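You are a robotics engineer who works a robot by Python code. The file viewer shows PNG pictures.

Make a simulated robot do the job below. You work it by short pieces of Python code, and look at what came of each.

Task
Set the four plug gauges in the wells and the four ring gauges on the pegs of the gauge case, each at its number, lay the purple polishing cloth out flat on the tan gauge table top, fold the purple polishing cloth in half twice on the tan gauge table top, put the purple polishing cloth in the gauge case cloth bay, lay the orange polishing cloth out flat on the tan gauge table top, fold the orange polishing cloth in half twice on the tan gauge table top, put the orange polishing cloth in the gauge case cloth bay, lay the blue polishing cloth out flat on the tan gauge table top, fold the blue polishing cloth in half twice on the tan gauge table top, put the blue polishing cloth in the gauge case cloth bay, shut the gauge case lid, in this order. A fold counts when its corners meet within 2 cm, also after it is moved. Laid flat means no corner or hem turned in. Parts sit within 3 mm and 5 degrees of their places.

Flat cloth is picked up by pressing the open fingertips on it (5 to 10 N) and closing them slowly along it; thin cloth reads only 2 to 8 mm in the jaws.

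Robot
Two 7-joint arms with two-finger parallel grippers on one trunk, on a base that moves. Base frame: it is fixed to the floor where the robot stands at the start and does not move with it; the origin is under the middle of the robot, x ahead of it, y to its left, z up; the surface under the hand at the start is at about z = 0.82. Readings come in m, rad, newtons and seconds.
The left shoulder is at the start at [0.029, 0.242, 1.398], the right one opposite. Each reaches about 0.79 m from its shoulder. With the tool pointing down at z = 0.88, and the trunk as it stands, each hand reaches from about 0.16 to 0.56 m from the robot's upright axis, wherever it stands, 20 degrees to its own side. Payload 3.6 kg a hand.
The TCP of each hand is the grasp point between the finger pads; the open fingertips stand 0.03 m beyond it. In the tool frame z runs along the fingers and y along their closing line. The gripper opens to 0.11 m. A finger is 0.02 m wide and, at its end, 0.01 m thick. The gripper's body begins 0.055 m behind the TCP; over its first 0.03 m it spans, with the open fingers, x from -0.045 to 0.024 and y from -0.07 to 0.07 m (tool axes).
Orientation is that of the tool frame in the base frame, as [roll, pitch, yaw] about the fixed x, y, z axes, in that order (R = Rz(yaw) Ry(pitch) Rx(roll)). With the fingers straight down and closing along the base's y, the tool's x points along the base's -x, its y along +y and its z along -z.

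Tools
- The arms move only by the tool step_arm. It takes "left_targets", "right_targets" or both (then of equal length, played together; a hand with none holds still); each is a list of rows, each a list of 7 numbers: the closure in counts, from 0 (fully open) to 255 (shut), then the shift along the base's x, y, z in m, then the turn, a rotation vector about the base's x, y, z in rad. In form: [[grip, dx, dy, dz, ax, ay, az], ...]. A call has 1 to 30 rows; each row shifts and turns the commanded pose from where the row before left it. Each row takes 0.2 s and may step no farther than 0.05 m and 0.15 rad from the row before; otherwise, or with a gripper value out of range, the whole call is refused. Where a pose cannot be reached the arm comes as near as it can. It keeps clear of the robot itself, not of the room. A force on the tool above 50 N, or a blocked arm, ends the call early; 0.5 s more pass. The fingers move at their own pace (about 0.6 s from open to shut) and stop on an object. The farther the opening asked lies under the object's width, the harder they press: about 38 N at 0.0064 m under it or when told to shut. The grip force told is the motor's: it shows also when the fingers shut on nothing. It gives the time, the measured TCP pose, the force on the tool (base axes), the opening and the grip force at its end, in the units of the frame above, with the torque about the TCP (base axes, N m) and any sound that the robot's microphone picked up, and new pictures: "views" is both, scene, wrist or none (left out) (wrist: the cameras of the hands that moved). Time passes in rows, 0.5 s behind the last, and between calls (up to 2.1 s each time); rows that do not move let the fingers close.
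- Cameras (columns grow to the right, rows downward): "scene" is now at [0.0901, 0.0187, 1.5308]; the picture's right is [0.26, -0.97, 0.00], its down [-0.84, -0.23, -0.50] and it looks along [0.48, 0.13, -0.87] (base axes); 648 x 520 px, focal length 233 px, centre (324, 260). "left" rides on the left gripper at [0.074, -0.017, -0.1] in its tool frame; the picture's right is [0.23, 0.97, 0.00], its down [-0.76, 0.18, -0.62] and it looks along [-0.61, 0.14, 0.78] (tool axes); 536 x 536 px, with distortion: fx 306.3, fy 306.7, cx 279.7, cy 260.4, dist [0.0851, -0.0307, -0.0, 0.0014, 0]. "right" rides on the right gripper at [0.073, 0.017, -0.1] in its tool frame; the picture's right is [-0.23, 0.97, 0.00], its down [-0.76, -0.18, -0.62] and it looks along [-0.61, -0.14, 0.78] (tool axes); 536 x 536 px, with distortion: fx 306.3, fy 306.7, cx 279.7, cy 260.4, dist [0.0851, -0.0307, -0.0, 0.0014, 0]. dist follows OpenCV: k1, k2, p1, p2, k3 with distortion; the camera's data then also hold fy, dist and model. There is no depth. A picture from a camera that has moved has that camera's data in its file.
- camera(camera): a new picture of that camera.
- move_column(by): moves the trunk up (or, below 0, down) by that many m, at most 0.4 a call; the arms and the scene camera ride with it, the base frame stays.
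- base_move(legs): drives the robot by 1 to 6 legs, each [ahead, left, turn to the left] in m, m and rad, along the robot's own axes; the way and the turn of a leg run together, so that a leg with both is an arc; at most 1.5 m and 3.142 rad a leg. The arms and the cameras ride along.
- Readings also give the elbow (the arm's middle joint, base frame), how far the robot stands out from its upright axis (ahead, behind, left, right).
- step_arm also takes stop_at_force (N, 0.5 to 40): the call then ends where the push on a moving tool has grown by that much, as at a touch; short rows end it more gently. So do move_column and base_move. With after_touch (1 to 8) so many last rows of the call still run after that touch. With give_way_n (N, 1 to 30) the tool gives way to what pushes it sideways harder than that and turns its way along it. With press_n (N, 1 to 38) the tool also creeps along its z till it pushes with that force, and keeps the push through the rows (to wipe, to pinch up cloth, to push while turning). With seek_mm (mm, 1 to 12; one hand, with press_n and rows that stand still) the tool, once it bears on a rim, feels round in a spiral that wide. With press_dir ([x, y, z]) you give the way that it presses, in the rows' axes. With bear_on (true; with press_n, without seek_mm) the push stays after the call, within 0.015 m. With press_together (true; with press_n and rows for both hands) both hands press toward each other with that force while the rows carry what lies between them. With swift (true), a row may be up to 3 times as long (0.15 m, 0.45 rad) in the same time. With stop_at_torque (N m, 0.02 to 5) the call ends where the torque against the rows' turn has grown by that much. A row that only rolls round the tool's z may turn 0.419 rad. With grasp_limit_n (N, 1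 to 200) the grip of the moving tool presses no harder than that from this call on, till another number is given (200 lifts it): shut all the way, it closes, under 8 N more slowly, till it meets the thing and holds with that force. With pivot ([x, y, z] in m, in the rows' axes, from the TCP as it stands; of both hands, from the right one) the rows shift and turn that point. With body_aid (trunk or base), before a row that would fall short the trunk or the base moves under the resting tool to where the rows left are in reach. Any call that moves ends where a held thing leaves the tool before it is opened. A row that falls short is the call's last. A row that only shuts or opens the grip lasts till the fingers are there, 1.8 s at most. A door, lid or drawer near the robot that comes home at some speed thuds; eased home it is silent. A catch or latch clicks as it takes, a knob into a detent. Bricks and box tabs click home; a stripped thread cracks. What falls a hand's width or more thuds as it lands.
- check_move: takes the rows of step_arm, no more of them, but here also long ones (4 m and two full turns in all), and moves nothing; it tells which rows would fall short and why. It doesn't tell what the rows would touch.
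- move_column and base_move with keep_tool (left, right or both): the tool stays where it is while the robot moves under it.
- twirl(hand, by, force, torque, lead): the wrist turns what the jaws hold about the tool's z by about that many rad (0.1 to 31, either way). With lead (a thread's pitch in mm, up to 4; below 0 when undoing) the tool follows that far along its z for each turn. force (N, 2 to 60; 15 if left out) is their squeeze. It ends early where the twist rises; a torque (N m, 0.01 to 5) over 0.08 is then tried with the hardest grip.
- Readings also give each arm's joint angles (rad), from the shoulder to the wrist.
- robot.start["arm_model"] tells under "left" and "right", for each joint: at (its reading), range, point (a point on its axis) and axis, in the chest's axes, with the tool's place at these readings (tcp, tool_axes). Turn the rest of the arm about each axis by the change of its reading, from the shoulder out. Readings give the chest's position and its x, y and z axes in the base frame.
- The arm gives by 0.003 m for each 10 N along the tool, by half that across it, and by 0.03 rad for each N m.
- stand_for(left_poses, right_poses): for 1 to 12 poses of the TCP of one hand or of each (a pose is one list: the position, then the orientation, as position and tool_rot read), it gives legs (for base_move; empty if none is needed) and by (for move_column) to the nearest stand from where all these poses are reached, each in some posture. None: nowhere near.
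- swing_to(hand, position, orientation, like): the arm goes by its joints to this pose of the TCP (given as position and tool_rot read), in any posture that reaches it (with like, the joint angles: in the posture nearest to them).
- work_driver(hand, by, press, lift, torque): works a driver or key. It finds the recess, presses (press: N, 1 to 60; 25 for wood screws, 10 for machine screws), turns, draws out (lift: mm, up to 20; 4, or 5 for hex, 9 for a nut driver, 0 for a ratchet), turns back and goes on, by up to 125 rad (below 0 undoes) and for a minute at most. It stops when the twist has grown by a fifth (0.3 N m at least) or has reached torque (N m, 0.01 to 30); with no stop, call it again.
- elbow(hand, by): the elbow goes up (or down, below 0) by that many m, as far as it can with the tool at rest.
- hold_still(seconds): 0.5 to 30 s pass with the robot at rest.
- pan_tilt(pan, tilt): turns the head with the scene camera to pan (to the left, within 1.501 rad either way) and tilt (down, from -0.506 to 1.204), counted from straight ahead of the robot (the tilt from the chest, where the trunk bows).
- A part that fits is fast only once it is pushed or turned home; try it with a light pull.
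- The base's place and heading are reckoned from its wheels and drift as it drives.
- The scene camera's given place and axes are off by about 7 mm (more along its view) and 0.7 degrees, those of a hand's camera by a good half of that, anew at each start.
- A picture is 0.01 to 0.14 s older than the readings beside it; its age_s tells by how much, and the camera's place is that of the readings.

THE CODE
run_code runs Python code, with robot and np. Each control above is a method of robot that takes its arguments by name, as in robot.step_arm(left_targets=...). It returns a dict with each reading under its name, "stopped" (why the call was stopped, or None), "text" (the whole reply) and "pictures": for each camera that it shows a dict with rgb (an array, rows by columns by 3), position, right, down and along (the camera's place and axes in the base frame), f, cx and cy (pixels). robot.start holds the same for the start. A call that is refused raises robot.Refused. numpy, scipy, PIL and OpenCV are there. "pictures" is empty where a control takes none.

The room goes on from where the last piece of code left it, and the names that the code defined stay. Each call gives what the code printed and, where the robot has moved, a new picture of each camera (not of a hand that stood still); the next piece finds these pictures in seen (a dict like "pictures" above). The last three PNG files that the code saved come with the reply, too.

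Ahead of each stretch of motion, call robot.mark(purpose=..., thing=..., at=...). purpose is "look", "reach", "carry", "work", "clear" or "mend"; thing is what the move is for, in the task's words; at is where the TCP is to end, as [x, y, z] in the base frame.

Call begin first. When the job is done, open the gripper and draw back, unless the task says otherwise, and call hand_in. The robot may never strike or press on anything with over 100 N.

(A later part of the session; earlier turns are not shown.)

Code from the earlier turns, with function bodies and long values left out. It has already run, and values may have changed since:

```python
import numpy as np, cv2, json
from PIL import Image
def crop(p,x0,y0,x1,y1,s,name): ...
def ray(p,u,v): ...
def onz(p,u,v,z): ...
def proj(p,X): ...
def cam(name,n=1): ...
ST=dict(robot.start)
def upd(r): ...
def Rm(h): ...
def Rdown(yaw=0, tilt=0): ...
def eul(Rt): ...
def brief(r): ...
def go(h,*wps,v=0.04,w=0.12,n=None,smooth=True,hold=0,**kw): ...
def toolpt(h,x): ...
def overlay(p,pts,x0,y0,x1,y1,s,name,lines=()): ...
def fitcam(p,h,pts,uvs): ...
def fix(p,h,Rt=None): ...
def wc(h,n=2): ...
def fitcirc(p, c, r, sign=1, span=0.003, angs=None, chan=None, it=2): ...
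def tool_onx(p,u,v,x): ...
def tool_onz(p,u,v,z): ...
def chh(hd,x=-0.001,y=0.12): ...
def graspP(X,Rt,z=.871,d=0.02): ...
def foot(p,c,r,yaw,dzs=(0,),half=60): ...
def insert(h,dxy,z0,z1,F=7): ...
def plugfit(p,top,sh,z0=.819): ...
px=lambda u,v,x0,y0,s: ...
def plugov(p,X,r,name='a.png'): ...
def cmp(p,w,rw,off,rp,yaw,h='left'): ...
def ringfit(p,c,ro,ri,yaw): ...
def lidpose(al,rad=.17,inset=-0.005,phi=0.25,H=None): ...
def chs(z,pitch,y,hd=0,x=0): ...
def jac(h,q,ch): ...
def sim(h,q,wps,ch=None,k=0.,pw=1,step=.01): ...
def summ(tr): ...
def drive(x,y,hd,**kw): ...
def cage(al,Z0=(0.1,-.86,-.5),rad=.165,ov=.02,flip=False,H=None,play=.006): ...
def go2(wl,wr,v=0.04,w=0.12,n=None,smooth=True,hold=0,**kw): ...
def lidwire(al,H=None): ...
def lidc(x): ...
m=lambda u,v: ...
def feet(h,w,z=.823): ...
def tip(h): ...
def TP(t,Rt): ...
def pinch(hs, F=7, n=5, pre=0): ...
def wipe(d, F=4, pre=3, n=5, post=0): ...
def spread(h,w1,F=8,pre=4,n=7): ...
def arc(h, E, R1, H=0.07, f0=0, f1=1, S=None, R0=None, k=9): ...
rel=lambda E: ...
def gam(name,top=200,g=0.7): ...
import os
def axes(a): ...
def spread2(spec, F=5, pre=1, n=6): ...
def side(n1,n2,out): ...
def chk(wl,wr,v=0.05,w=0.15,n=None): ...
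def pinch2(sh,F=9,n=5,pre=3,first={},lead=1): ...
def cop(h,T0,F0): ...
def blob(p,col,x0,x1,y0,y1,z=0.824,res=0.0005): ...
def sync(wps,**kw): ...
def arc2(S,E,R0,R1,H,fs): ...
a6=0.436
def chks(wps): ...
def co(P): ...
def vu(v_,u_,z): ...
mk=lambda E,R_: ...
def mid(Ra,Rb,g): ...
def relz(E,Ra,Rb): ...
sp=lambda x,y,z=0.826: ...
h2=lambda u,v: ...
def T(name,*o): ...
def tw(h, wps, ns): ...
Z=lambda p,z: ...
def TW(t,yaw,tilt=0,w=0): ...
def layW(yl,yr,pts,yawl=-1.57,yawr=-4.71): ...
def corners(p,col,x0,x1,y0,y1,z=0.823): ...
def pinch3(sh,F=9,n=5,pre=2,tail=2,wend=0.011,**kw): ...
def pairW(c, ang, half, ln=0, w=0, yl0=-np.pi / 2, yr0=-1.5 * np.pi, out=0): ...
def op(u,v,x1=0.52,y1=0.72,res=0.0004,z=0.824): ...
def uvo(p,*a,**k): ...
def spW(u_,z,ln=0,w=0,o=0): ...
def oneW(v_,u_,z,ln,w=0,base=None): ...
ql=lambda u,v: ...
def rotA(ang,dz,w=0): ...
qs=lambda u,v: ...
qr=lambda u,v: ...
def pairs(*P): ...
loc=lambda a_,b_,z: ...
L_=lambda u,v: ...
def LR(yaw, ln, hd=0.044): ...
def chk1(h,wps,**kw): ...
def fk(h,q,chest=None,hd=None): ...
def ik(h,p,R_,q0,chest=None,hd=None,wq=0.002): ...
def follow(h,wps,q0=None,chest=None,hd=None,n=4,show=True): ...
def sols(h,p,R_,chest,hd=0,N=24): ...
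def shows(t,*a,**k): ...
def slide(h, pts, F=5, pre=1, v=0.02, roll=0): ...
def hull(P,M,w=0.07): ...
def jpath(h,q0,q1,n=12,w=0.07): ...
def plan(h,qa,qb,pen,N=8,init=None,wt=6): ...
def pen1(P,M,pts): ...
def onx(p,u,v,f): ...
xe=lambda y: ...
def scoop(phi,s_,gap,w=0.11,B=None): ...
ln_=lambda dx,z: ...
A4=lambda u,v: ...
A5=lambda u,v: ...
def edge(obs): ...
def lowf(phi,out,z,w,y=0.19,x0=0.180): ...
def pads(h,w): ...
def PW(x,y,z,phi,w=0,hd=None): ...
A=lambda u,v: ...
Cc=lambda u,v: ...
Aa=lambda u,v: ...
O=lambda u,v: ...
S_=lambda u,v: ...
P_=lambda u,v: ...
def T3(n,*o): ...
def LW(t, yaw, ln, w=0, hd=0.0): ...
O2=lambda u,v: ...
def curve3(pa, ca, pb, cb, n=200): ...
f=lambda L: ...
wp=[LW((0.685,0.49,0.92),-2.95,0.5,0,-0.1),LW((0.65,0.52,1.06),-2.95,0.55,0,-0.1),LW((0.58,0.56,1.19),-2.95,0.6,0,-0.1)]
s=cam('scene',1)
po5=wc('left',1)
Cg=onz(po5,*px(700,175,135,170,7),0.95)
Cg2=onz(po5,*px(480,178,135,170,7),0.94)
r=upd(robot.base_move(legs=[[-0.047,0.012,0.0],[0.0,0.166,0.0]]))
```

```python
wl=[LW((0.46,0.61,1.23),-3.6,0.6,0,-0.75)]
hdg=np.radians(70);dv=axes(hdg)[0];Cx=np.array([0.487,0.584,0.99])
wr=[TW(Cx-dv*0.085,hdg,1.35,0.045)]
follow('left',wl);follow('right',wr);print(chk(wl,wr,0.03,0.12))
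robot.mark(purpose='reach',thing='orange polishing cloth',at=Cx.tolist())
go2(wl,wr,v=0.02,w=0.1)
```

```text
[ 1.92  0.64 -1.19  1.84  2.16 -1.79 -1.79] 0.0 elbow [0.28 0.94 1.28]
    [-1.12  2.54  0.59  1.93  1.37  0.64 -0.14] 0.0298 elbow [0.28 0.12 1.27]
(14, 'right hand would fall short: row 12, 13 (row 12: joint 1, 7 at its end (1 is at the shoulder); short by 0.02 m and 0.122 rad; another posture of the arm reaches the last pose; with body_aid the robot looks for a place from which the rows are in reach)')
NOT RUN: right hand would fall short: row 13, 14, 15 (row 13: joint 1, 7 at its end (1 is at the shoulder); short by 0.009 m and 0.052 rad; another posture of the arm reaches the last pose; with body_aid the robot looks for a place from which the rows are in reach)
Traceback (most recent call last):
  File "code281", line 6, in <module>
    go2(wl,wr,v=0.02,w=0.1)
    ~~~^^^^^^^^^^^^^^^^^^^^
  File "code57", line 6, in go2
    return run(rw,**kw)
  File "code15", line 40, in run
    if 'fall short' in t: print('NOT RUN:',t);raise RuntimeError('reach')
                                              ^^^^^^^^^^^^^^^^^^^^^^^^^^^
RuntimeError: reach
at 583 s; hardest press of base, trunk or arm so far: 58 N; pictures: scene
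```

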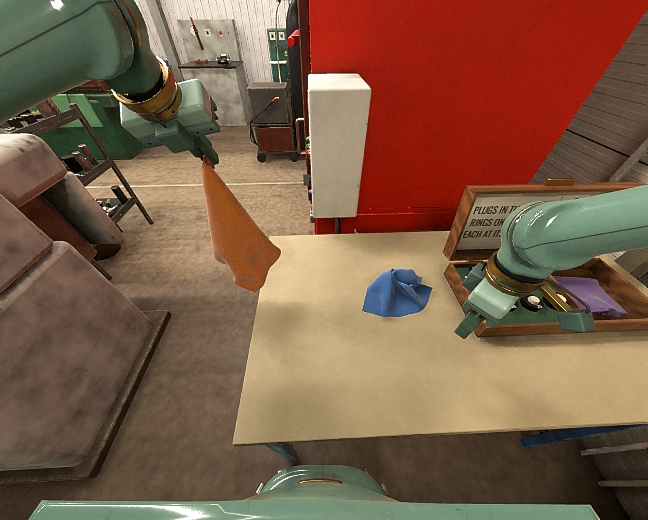

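```python
qn=np.array(ST['right_joint angles']);print(qn)
S=sols('right',wr[0][0],wr[0][1],None,None,N=40)
for q,m,e in S: print(q.round(2),round(m,2),e.round(2))
for nm,w_ in(('final hang',TW((0.495,0.447,1.075),-4.6)),('lay end',LW((0.27,0.447,0.845),-4.6,0.2)),('fold2',TW((0.35,0.52,0.825),a6-np.pi))):
    shows(nm,'right',w_[0],w_[1],None,None,N=20)
```

```text
[-0.572  2.351  0.396  2.257  2.082 -1.028  0.6  ]
[ 0.59  0.58 -0.64  1.86  1.79 -0.81 -0.59] 0.65 [0.16 0.13 0.98]
[ 0.53  0.52 -0.55  1.86 -1.87  0.92  2.1 ] 0.65 [0.15 0.15 0.97]
[ 1.42  0.83 -1.79  1.86  0.4   0.19  0.72] 0.65 [0.24 0.08 1.14]
[ 1.14  0.84 -1.42  1.86 -0.84  0.24  1.83] 0.65 [0.21 0.07 1.09]
[ 0.39  0.16 -0.18  1.86  1.68 -1.41 -0.48] 0.56 [0.13 0.24 0.92]
[ 1.48  0.82 -1.87  1.86 -2.39 -0.22 -2.53] 0.47 [0.24 0.08 1.15]
final hang
     [ 1.99  0.3  -1.77  1.32 -1.87  1.87  1.85] 0.7 [0.31 0.22 1.3 ]
     [ 1.84  0.31 -1.53  1.32  2.39 -2.09  0.04] 0.47 [0.32 0.22 1.26]
lay end
     [ 1.23  0.51 -1.72  2.29  1.46 -1.97  0.77] 0.23 [0.27 0.16 1.08]
     [-0.07 -0.26 -0.49  2.29  1.59  2.66  0.54] 0.14 [-0.01  0.38  0.91]
     [-0.07 -0.26 -0.49  2.29  0.66 -2.65 -0.38] 0.14 [-0.02  0.38  0.91]
     [ 1.97  0.09 -2.44  2.29 -2.45  1.06 -2.74] 0.13 [0.32 0.28 1.28]
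fold2
     [ 1.28  0.25 -1.63  1.71  1.7  -1.78 -1.54] 0.65 [0.3  0.24 1.08]
     [ 1.56  0.19 -1.95  1.71 -2.18  1.41  0.74] 0.59 [0.32 0.25 1.16]
at 583 s; hardest press of base, trunk or arm so far: 58 N; pictures: none, as the robot has not moved
```

```python
qt,e,_=ik('right',wr[0][0],wr[0][1],np.array([0.9,0.75,-1.1,1.86,1.6,-0.4,-0.4]));print(qt.round(2),e)
jpath('right',qn,qt,10,0.05)
```

```text
[ 0.79  0.74 -0.95  1.86  1.91 -0.54 -0.7 ] 6.57385302972463e-05
  0.00 tip [0.324 0.254 0.97 ] dir [-0.  0. -1.] elbow [0.18 0.07 1.37] wrist [0.32 0.25 1.19] min z over table 0.97
  0.10 tip [0.344 0.219 0.98 ] dir [ 0.09  0.1  -0.99] elbow [0.14 0.04 1.35] wrist [0.32 0.2  1.2 ] min z over table 0.978
  0.20 tip [0.358 0.193 0.983] dir [ 0.19  0.2  -0.96] elbow [0.1  0.01 1.33] wrist [0.32 0.15 1.19] min z over table 0.978
  0.30 tip [0.369 0.179 0.978] dir [ 0.28  0.3  -0.91] elbow [ 0.07 -0.01  1.29] wrist [0.31 0.11 1.18] min z over table 0.97
  0.40 tip [0.38  0.18  0.967] dir [ 0.36  0.4  -0.84] elbow [ 0.05 -0.02  1.24] wrist [0.3  0.09 1.15] min z over table 0.956
  0.50 tip [0.395 0.198 0.955] dir [ 0.43  0.51 -0.75] elbow [ 0.04 -0.02  1.19] wrist [0.3  0.09 1.12] min z over table 0.941
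  0.60 tip [0.413 0.233 0.945] dir [ 0.47  0.6  -0.65] elbow [ 0.05 -0.02  1.15] wrist [0.31 0.1  1.09] min z over table 0.929
  0.70 tip [0.432 0.284 0.942] dir [ 0.48  0.7  -0.53] elbow [0.07 0.   1.1 ] wrist [0.33 0.13 1.06] min z over table 0.925
  0.80 tip [0.449 0.348 0.948] dir [ 0.46  0.78 -0.42] elbow [0.1  0.02 1.06] wrist [0.35 0.18 1.04] min z over table 0.914
  0.90 tip [0.459 0.423 0.965] dir [ 0.41  0.86 -0.31] elbow [0.14 0.06 1.04] wrist [0.37 0.24 1.03] min z over table 0.912
  1.00 tip [0.458 0.504 0.99 ] dir [ 0.33  0.92 -0.22] elbow [0.18 0.1  1.03] wrist [0.38 0.3  1.04] min z over table 0.924
at 583 s; hardest press of base, trunk or arm so far: 58 N; pictures: none, as the robot has not moved
```

```python
def swing(h,w_,like=None):
    r=upd(robot.swing_to(hand=h,position=[float(x) for x in w_[0]],orientation=[float(x) for x in w_[1].as_euler('xyz')],**({'like':[float(x) for x in like]} if like is not None else {})));brief(r);return r
swing('right',wr[0],qt)
go('left',*wl,v=0.016,w=0.07,hold=3,quiet=True)
```

```text
t 588.8
 left p [0.5185, 0.7369, 1.2146] rot [2.948, -0.578, 0.251] F [0.4, -1.0, -0.8] w 0.0018 gf 38.1 elbow [0.25 0.97 1.27] q [ 1.9  0.8 -1.3  1.8  1.9 -1.9 -1.4]
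 right p [0.4483, 0.4765, 0.9971] rot [-3.116, 1.347, -1.896] F [0.1, -0.1, -0.5] w 0.0491 gf 0.1 elbow [0.18 0.09 1.04] q [ 0.8  0.8 -1.   1.9  1.9 -0.5 -0.7]
at 592 s; hardest press of base, trunk or arm so far: 58 N; pictures: scene, right, left
```

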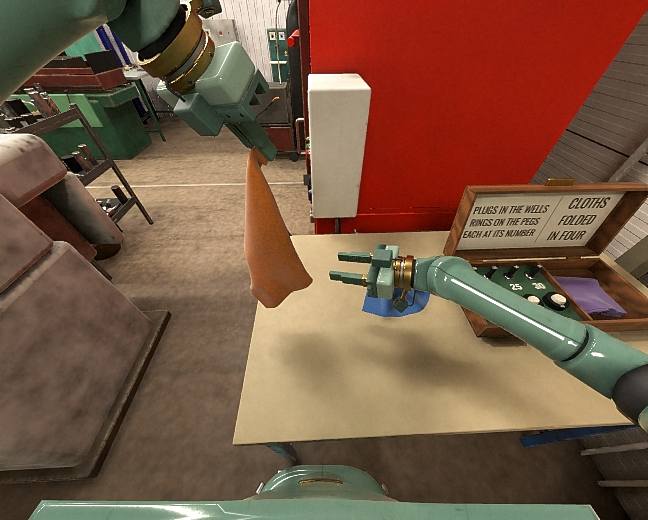

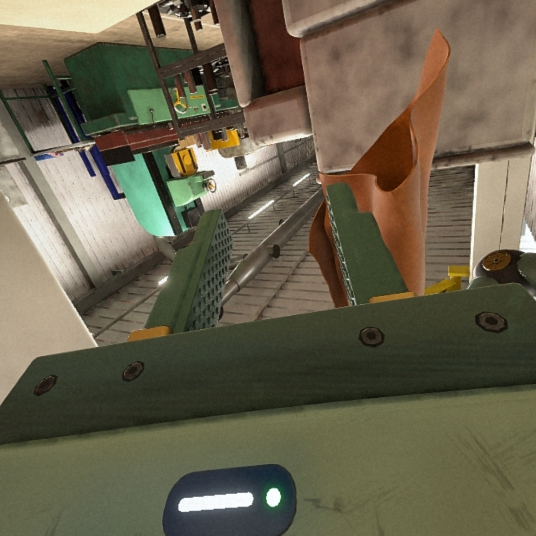

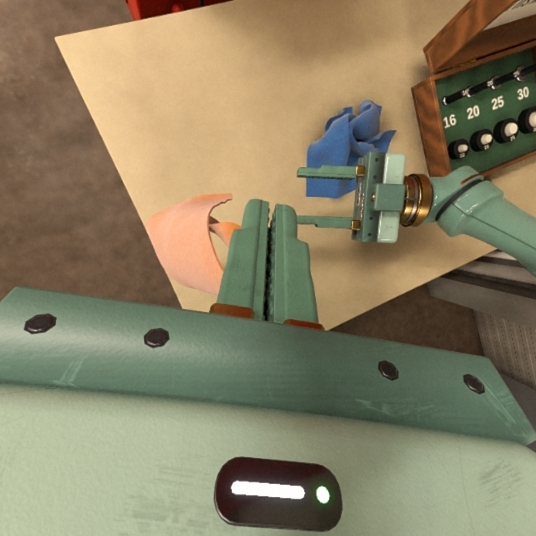

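```python
ims=[];
for i in range(4):
    a=wc('left',1);b=wc('right',1);ims.append((a,b))
Image.fromarray(np.hstack([cv2.resize(a['rgb'][170:270,160:260],None,fx=3,fy=3,interpolation=cv2.INTER_CUBIC) for a,b in ims])).save('c.png')
pl,pr=ims[-1]
crop(pl,140,170,280,310,6,'a.png');crop(pr,280,130,460,310,5,'b.png');gam('b.png',180,0.7)
```

```text
at 594 s; hardest press of base, trunk or arm so far: 58 N; pictures: c.png, a.png, b.png
```

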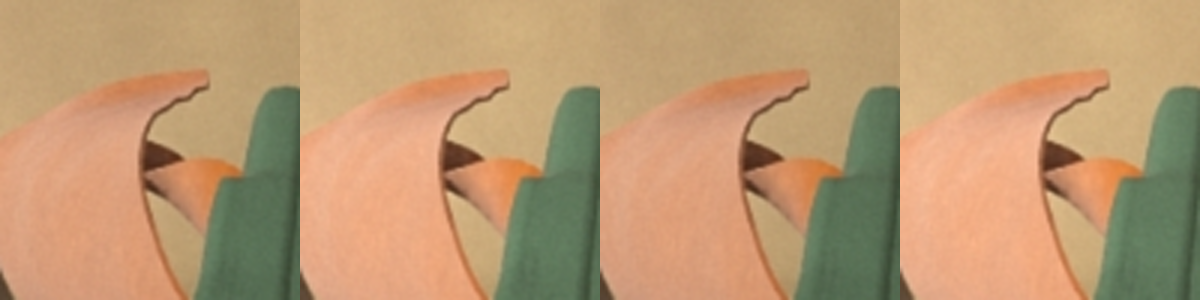

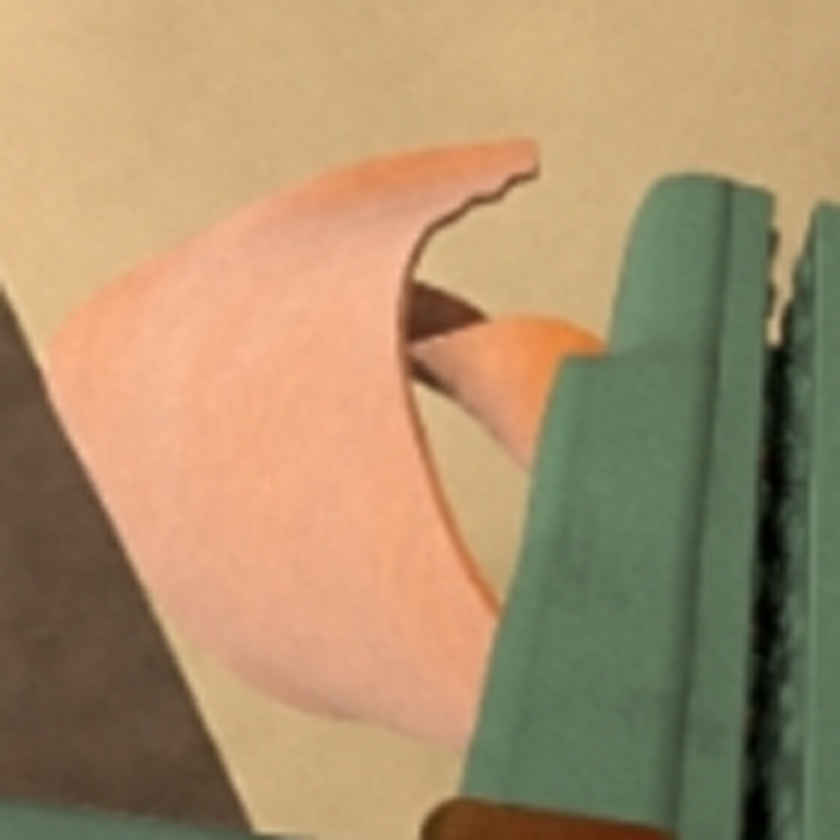

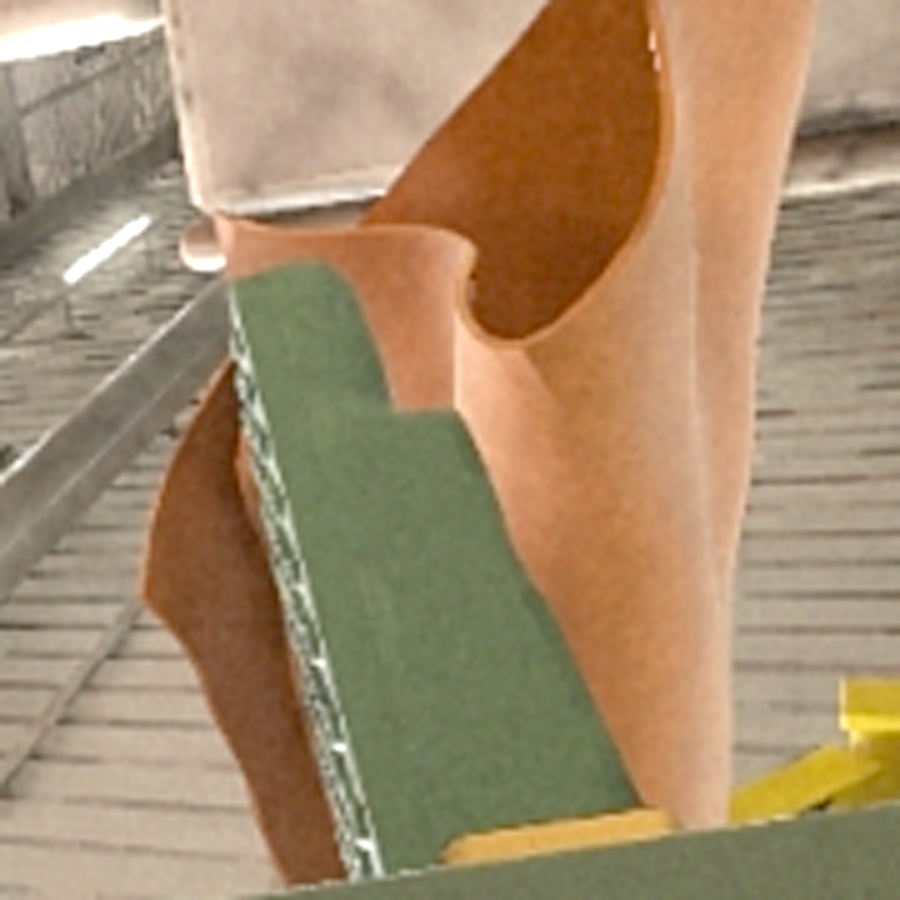

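```python
Lf=lambda u,v:(pl,*px(u,v,140,170,6));Rt_=lambda u,v:(pr,*px(u,v,280,130,5))
Cc_=T3('C',Lf(536,142),Rt_(143,597));Ac=T3('A',Lf(410,348),Rt_(220,218))
H=curve3(pl,[px(u,v,140,170,6) for u,v in[(490,143),(440,147),(380,158)]],pr,[px(u,v,280,130,5) for u,v in[(143,597),(150,500),(180,420),(232,355),(370,222),(545,0)]])
H=curve3(pl,[px(u,v,140,170,6) for u,v in[(537,172),(500,195),(470,208)]],pr,[px(u,v,280,130,5) for u,v in[(143,597),(180,645),(230,770),(285,885)]])
print(tip('left'),tip('right'),np.linalg.norm(Cc_-tip('left')),np.linalg.norm(Ac-tip('left')))
# right fingertips as the left camera sees them
overlay(pl,[toolpt('right',[-.01,s_*.0245,.03]) for s_ in(-1,1)]+[Cc_,Ac],180,140,400,260,5,'a.png')
```

```text
C [0.4856 0.6007 1.0551] [0.0007, 0.0007]
A [0.4633 0.6278 0.9992] [0.0076, 0.0076]
(221.25, 193.41666666666666) [0.4871 0.6079 1.0503] [0.0, 0.0]
(212.91666666666669, 194.08333333333334) [0.4889 0.616  1.0482] [0.0, 0.0]
(202.91666666666666, 195.91666666666666) [0.4902 0.6259 1.0449] [0.0, 0.0]
(229.08333333333331, 198.25) [0.4795 0.6074 1.0909] [0.0, 0.0]
(222.91666666666669, 202.08333333333334) [0.4774 0.6172 1.1201] [0.0, 0.0]
(217.91666666666669, 204.25) [0.4771 0.6225 1.1304] [0.0004, 0.0004]
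[0.4598 0.61   1.2294] [0.4582 0.504  0.9899] 0.17644247672171826 0.23099834077626477
at 594 s; hardest press of base, trunk or arm so far: 58 N; pictures: a.png
```

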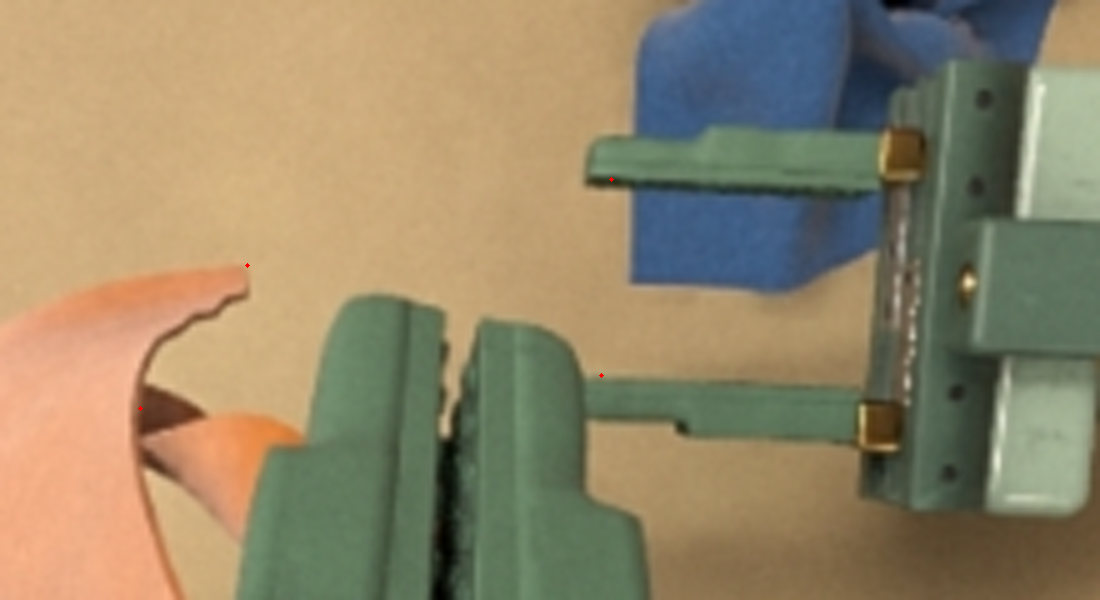

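```python
s=cam('scene',4);pr=wc('right',4);pl=wc('left',4)
crop(s,230,130,330,320,5,'a.png');gam('a.png',200,0.7)
crop(pr,290,10,480,320,3,'b.png');gam('b.png',180,0.7)
a=np.array(Image.open('a.png'))[:930];b=np.array(Image.open('b.png'));Image.fromarray(np.hstack([a,b])).save('c.png');os.remove('a.png');os.remove('b.png')
print(proj(s,[Cc_,Ac,tip('left')]))
```

```text
[[289.9555 233.0648]
 [279.2132 259.5452]
 [269.3795 151.553 ]]
at 594 s; hardest press of base, trunk or arm so far: 58 N; pictures: c.png
```

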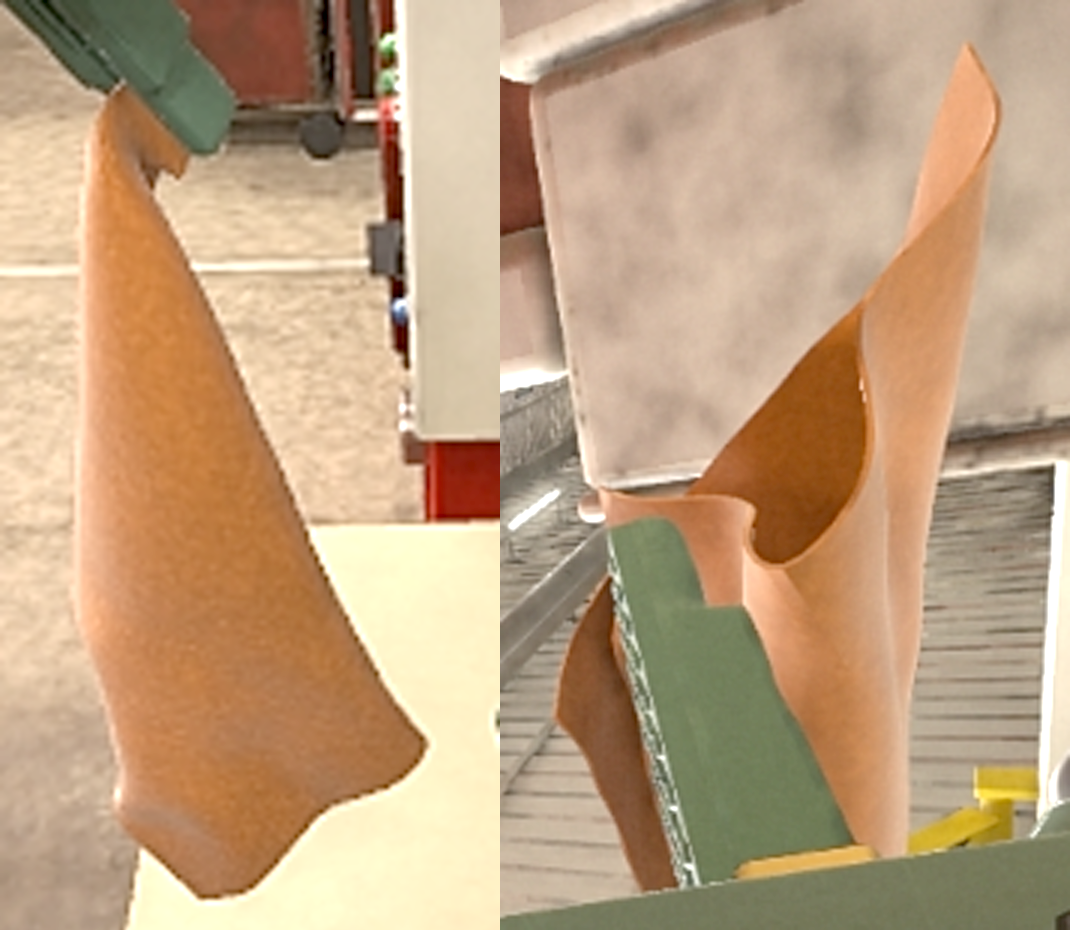

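```python
S_=lambda u,v:(s,*px(u,v,230,130,5));Rt_=lambda u,v:(pr,*px(u-500,v,290,10,3))
for sp in((200,897),(235,893)):
    D_=T3('D',S_(*sp),Rt_(968,42));print(np.linalg.norm(D_-tip('left')))
T3('bulge',S_(430,745),Rt_(783,567))
for uv in((122,88),(180,178)):
    o,d=ray(*S_(*uv));n=Rm('left').apply([0,1,0]);X=o+d*((tip('left')-o)@n)/(d@n);print(X.round(4),Rm('left').inv().apply(X-tip('left')).round(4))
o,d=ray(*Rt_(600,488));print([ (o+d*t).round(3) for t in(0.2,0.22,0.24,0.26)]);print(proj(pl,[o+d*t for t in(0.2,0.21,0.22,0.23,0.24,0.26)]).round(0), px(410,348,140,170,6))
```

```text
D [0.3859 0.6489 0.924 ] [0.0, 0.0]
0.3166718218870221
D [0.3866 0.6335 0.9255] [0.0003, 0.0003]
0.31353322186196997
bulge [0.4129 0.5465 0.9988] [0.0026, 0.0026]
[0.4378 0.6249 1.2436] [-0.0143  0.     -0.0265]
[0.4452 0.6155 1.2156] [-0.0206  0.      0.0033]
[array([0.452, 0.564, 0.986]), array([0.457, 0.583, 0.989]), array([0.463, 0.601, 0.993]), array([0.469, 0.62 , 0.997])]
[[258. 215.]
 [251. 215.]
 [244. 215.]
 [236. 215.]
 [228. 215.]
 [212. 214.]] (207.91666666666669, 227.58333333333334)
at 594 s; hardest press of base, trunk or arm so far: 58 N; pictures: none, as the robot has not moved
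```

```python
hdg=np.radians(79);tl=1.31;dd=Rdown(hdg,tl).apply([0,0,1]);Gc=np.array([0.4905,0.623,1.061])
wr=[TW(Gc-dd*0.06,hdg,tl,0.03),TW(Gc,hdg,tl,0.03)]
print(chk1('right',wr))
go('right',*wr,v=0.016,w=0.08,quiet=True)
pl=wc('left',2);pr=wc('right',2)
crop(pl,160,140,320,280,5,'a.png');crop(pr,180,130,380,330,4,'b.png');gam('b.png',180,0.7)
```

```text
every row is in reach
at 597 s; hardest press of base, trunk or arm so far: 58 N; pictures: scene, right, a.png, b.png
```

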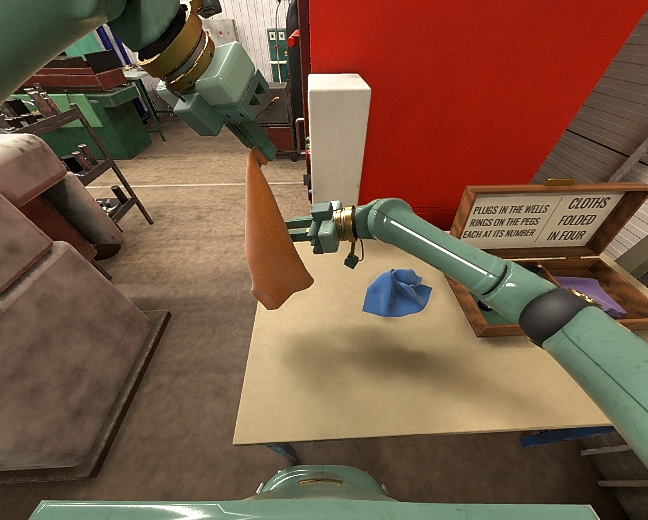

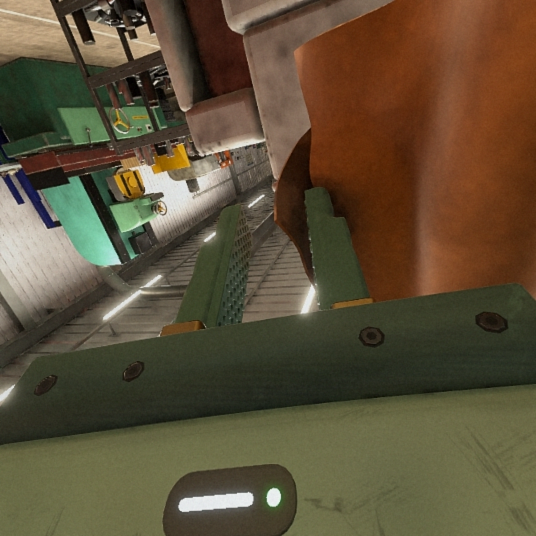

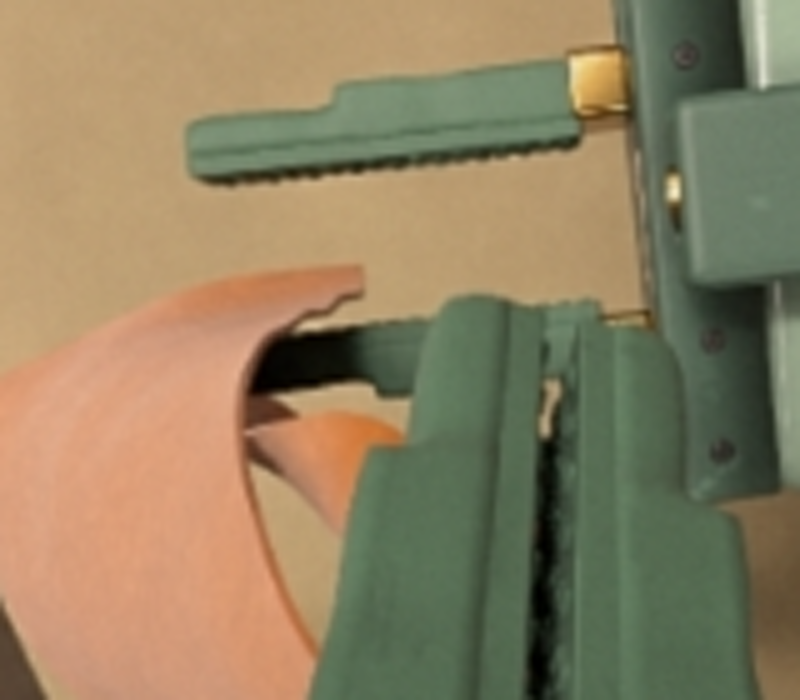

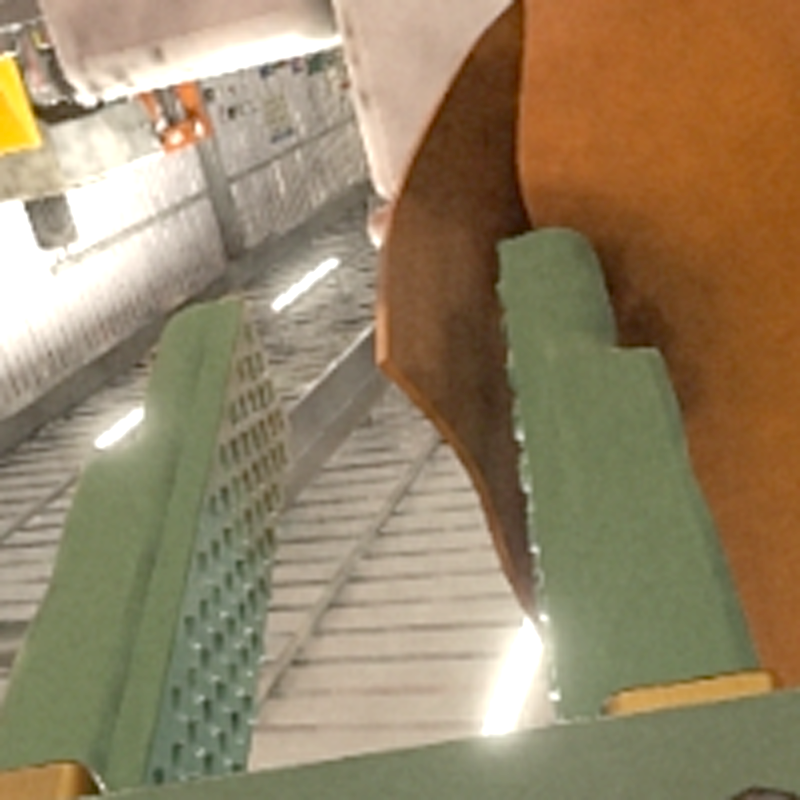

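```python
t_=tip('right')+np.array([-0.003,0.0005,0])
sync({'right':[TW(t_,hdg,tl,0.014),TW(t_,hdg,tl,0),TW(t_,hdg,tl,0)]})
for z,tt in((1.2,0.0),(1.2,0.25),(1.17,0.0)):
    wr=[TW((0.47,0.53,1.09),1.45,0.8),TW((0.43,0.475,z),1.57,tt)]
    follow('right',wr);print(chk1('right',wr)[:200])
```

```text
t 597.9
 left p [0.4477, 0.6219, 1.2541] rot [2.946, -0.571, -0.399] F [0.6, -0.4, 0.0] w 0.0018 gf 37.7 elbow [0.28 0.94 1.28] q [ 1.9  0.6 -1.2  1.8  2.2 -1.8 -1.8]
 right p [0.4821, 0.5952, 1.0687] rot [-3.131, 1.314, -1.752] F [0.1, -0.2, -0.3] w 0.0018 gf 37.8 elbow [0.28 0.19 1.07] q [ 1.1  0.4 -1.1  1.6  1.9 -0.7 -0.5]
 >> right joints allow a turn about the tool's z of: [4.189, -2.618]
    [ 1.52  0.57 -1.23  1.69  2.11 -1.28 -0.06] 0.0 elbow [0.29 0.14 1.17]
    [ 2.15  0.28 -1.55  1.39  2.78 -2.24  0.39] 0.0003 elbow [0.29 0.23 1.35]
every row is in reach
    [ 1.52  0.57 -1.23  1.69  2.11 -1.28 -0.06] 0.0 elbow [0.29 0.14 1.17]
    [ 1.98  0.42 -1.33  1.51  2.65 -2.11  0.35] 0.0002 elbow [0.3  0.19 1.3 ]
every row is in reach
    [ 1.52  0.57 -1.23  1.69  2.11 -1.28 -0.06] 0.0 elbow [0.29 0.14 1.17]
    [ 2.09  0.3  -1.55  1.46  2.69 -2.17  0.38] 0.0002 elbow [0.3  0.22 1.33]
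every row is in reach
at 599 s; hardest press of base, trunk or arm so far: 58 N; pictures: scene, right
```

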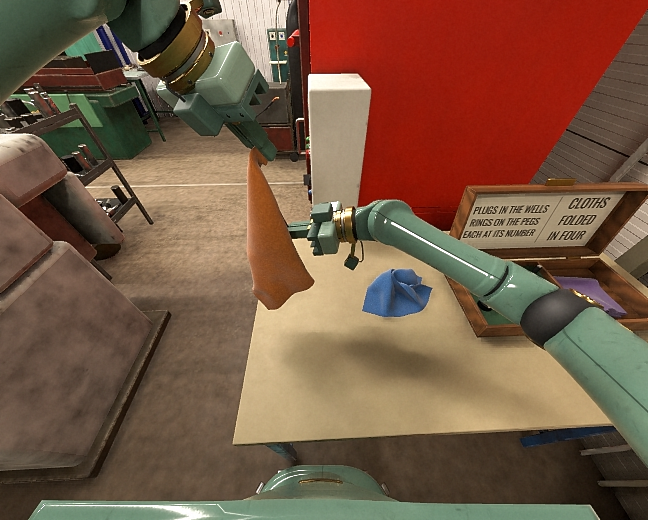

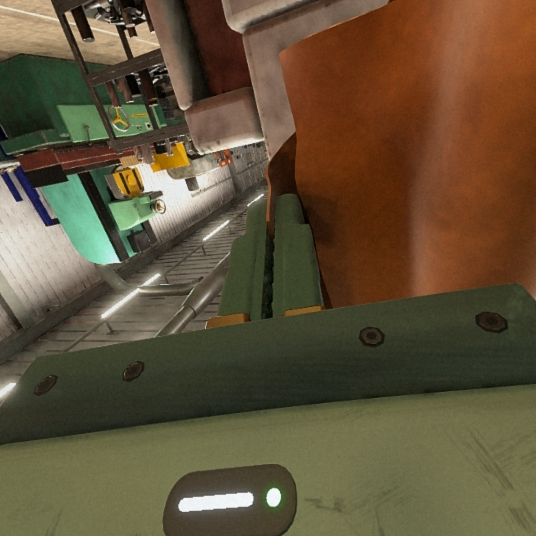

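```python
robot.mark(purpose='work',thing='orange polishing cloth',at=[0.44,0.45,1.22])
wr=[TW((0.475,0.535,1.085),1.45,0.85),TW((0.45,0.485,1.14),1.55,0.45),TW((0.44,0.465,1.19),1.57,0.2)]
go('right',*wr,v=0.02,w=0.1,hold=2)
s=cam('scene',2);crop(s,210,90,390,330,4,'a.png');gam('a.png',220,0.8)
```

```text
t 602.0
 left p [0.4475, 0.6216, 1.2541] rot [2.946, -0.571, -0.399] F [0.1, -1.2, 0.1] w 0.0018 gf 38.2 elbow [0.28 0.94 1.28] q [ 1.9  0.6 -1.2  1.8  2.2 -1.8 -1.8]
 right p [0.4397, 0.4586, 1.2199] rot [3.142, 0.197, -1.576] F [0.1, 0.4, -0.4] w 0.0018 gf 38.2 elbow [0.29 0.19 1.33] q [ 2.1  0.4 -1.5  1.5  2.7 -2.   0.2]
 >> right joints allow a turn about the tool's z of: [3.142, -3.84]
at 602 s; hardest press of base, trunk or arm so far: 58 N; pictures: scene, right, a.png
```

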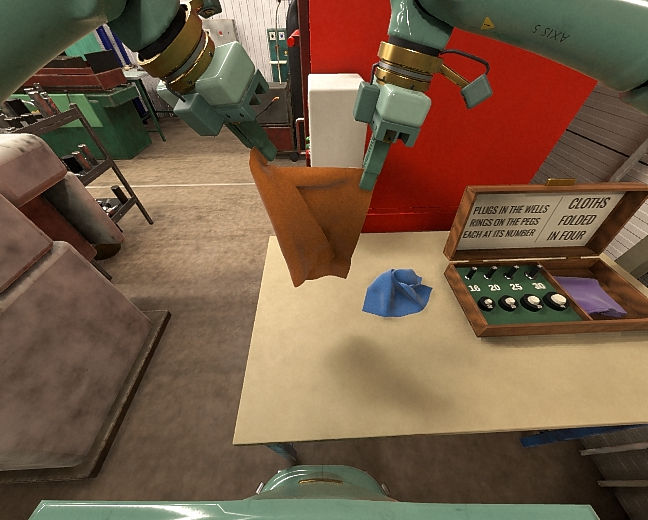

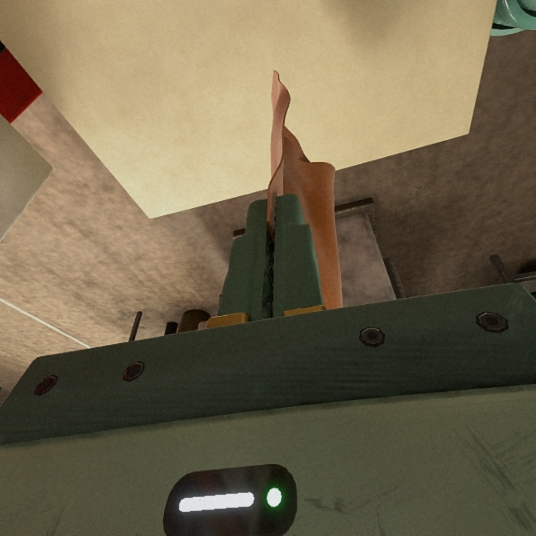

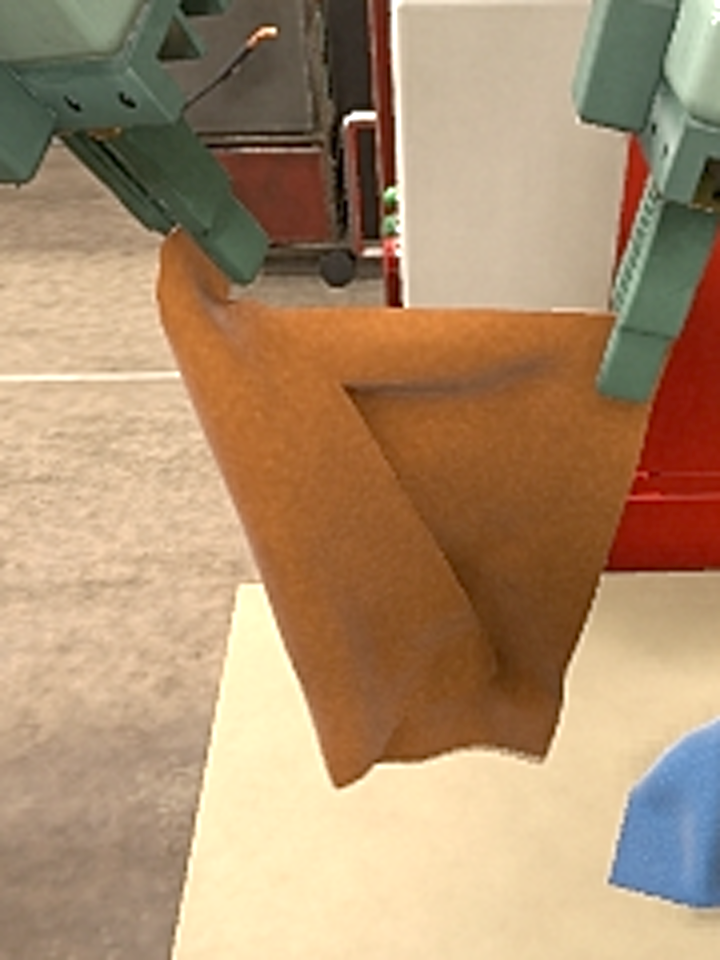

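```python
robot.mark(purpose='reach',thing='orange polishing cloth',at=[0.43,0.62,1.02])
t_=tip('left')
wl=[LW(t_+[0,0.003,0],-3.6,0.6,0.02,-0.75),LW(t_+[-0.005,0.03,0.0],-3.4,0.6,0.035,-0.9),TW((0.42,0.66,1.12),-2.3,0.7,0.035),TW((0.41,0.66,1.02),-1.7,1.2,0.035)]
follow('left',wl);print(chk1('left',wl))
go('left',*wl,v=0.025,w=0.13)
```

```text
[ 1.91  0.65 -1.18  1.84  2.16 -1.8  -1.79] 0.0 elbow [0.28 0.94 1.28]
    [ 1.89  0.74 -1.16  1.83  2.26 -1.77 -1.68] 0.0 elbow [0.26 0.96 1.27]
    [ 1.52  0.62 -1.04  1.47  2.83 -2.23 -0.49] 0.0267 elbow [0.29 0.93 1.18]
    [ 0.65  0.58 -0.29  1.69  2.47 -1.88 -0.48] 0.0 elbow [0.18 0.94 1.  ]
left hand would fall short: row 3, 4 (row 3: joint 5 at its end (1 is at the shoulder); short by 0.019 m and 0.279 rad; another posture of the arm reaches the last pose; with body_aid the robot looks for a place from which the rows are in reach)
NOT RUN: left hand would fall short: row 13, 14, 15 (row 13: joint 5 at its end (1 is at the shoulder); short by 0.007 m and 0.087 rad; another posture of the arm reaches the last pose; with body_aid the robot looks for a place from which the rows are in reach)
Traceback (most recent call last):
  File "code292", line 5, in <module>
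    go('left',*wl,v=0.025,w=0.13)
    ~~^^^^^^^^^^^^^^^^^^^^^^^^^^^
  File "code15", line 49, in go
    return run({h:rw},**kw)
  File "code15", line 40, in run
    if 'fall short' in t: print('NOT RUN:',t);raise RuntimeError('reach')
                                              ^^^^^^^^^^^^^^^^^^^^^^^^^^^
RuntimeError: reach
at 603 s; hardest press of base, trunk or arm so far: 58 N; pictures: scene
```

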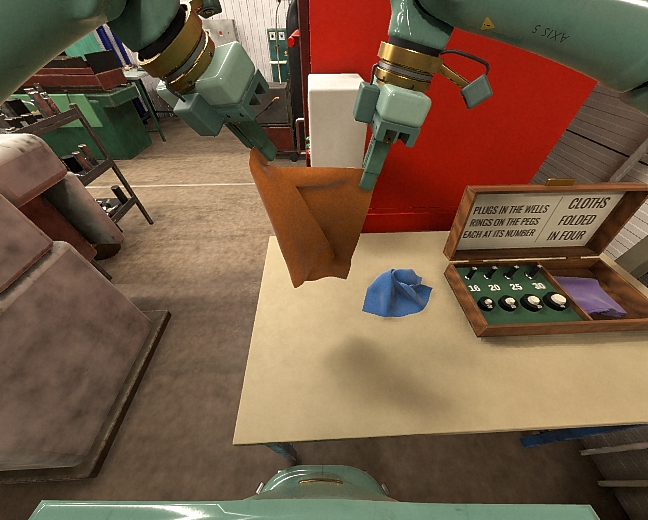

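```python
wl=[LW(t_+[0,0.003,0],-3.6,0.6,0.02,-0.75),LW(t_+[-0.01,0.03,0.0],-3.4,0.62,0.035,-0.8),LW((0.42,0.65,1.12),-2.3,0.9,0.035,-1.0),LW((0.40,0.63,1.03),-1.2,1.25,0.035,-1.2)]
follow('left',wl);print(chk1('left',wl))
go('left',*wl,v=0.025,w=0.13)
```

```text
[ 1.91  0.65 -1.18  1.84  2.16 -1.8  -1.79] 0.0 elbow [0.28 0.94 1.28]
    [ 1.91  0.76 -1.18  1.9   2.2  -1.75 -1.65] 0.0 elbow [0.26 0.97 1.28]
    [ 1.51  1.1  -1.19  2.25  1.78 -1.05 -0.84] 0.0001 elbow [0.18 1.04 1.19]
    [ 1.03  1.16 -1.21  2.18  2.   -0.38 -0.63] 0.0 elbow [0.14 1.05 1.13]
every row is in reach
t 608.2
 left p [0.3893, 0.6572, 1.0398] rot [3.138, 1.25, 1.941] F [-0.1, -2.1, 1.5] w 0.0359 gf 0.0 elbow [0.14 1.05 1.13] q [ 1.   1.2 -1.2  2.2  2.  -0.4 -0.6]
 right p [0.4402, 0.4593, 1.2194] rot [3.142, 0.199, -1.576] F [-0.1, 0.1, -0.4] w 0.0018 gf 38.0 elbow [0.29 0.19 1.33] q [ 2.1  0.4 -1.5  1.5  2.7 -2.   0.2]
 >> left joints allow a turn about the tool's z of: [2.618, -4.363]
at 608 s; hardest press of base, trunk or arm so far: 58 N; pictures: scene, left
```

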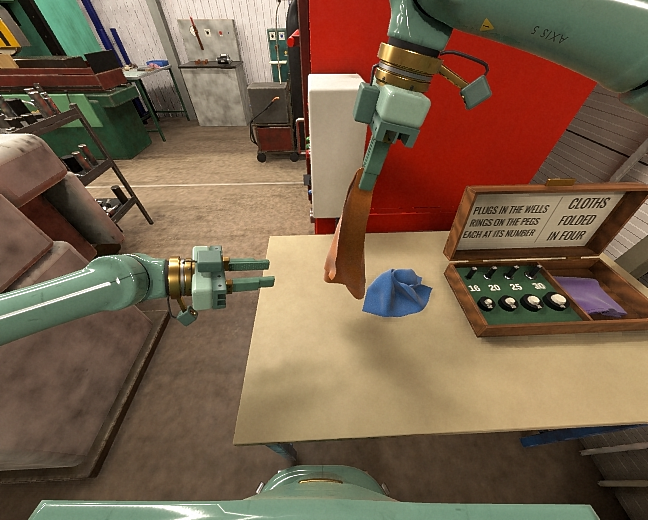

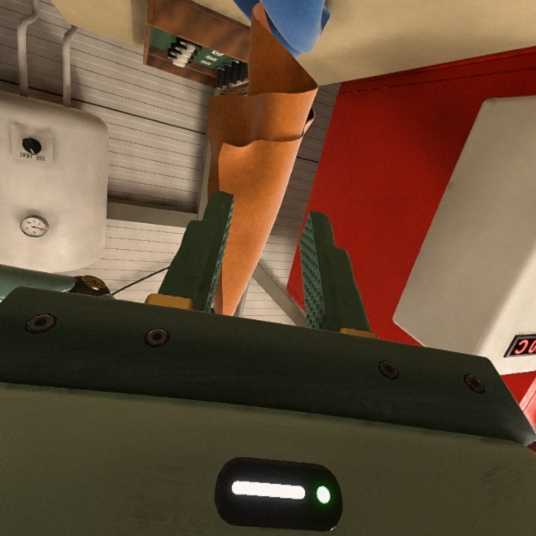

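```python
s=cam('scene',3);pl=wc('left',3);pr=wc('right',3)
crop(s,305,155,395,310,6,'a.png');gam('a.png',200,0.7)
crop(pl,180,0,350,320,3.2,'b.png');gam('b.png',200,0.7)
crop(pr,180,0,400,320,3.2,'c.png');gam('c.png',220,0.8)
```

```text
at 611 s; hardest press of base, trunk or arm so far: 58 N; pictures: a.png, b.png, c.png
```

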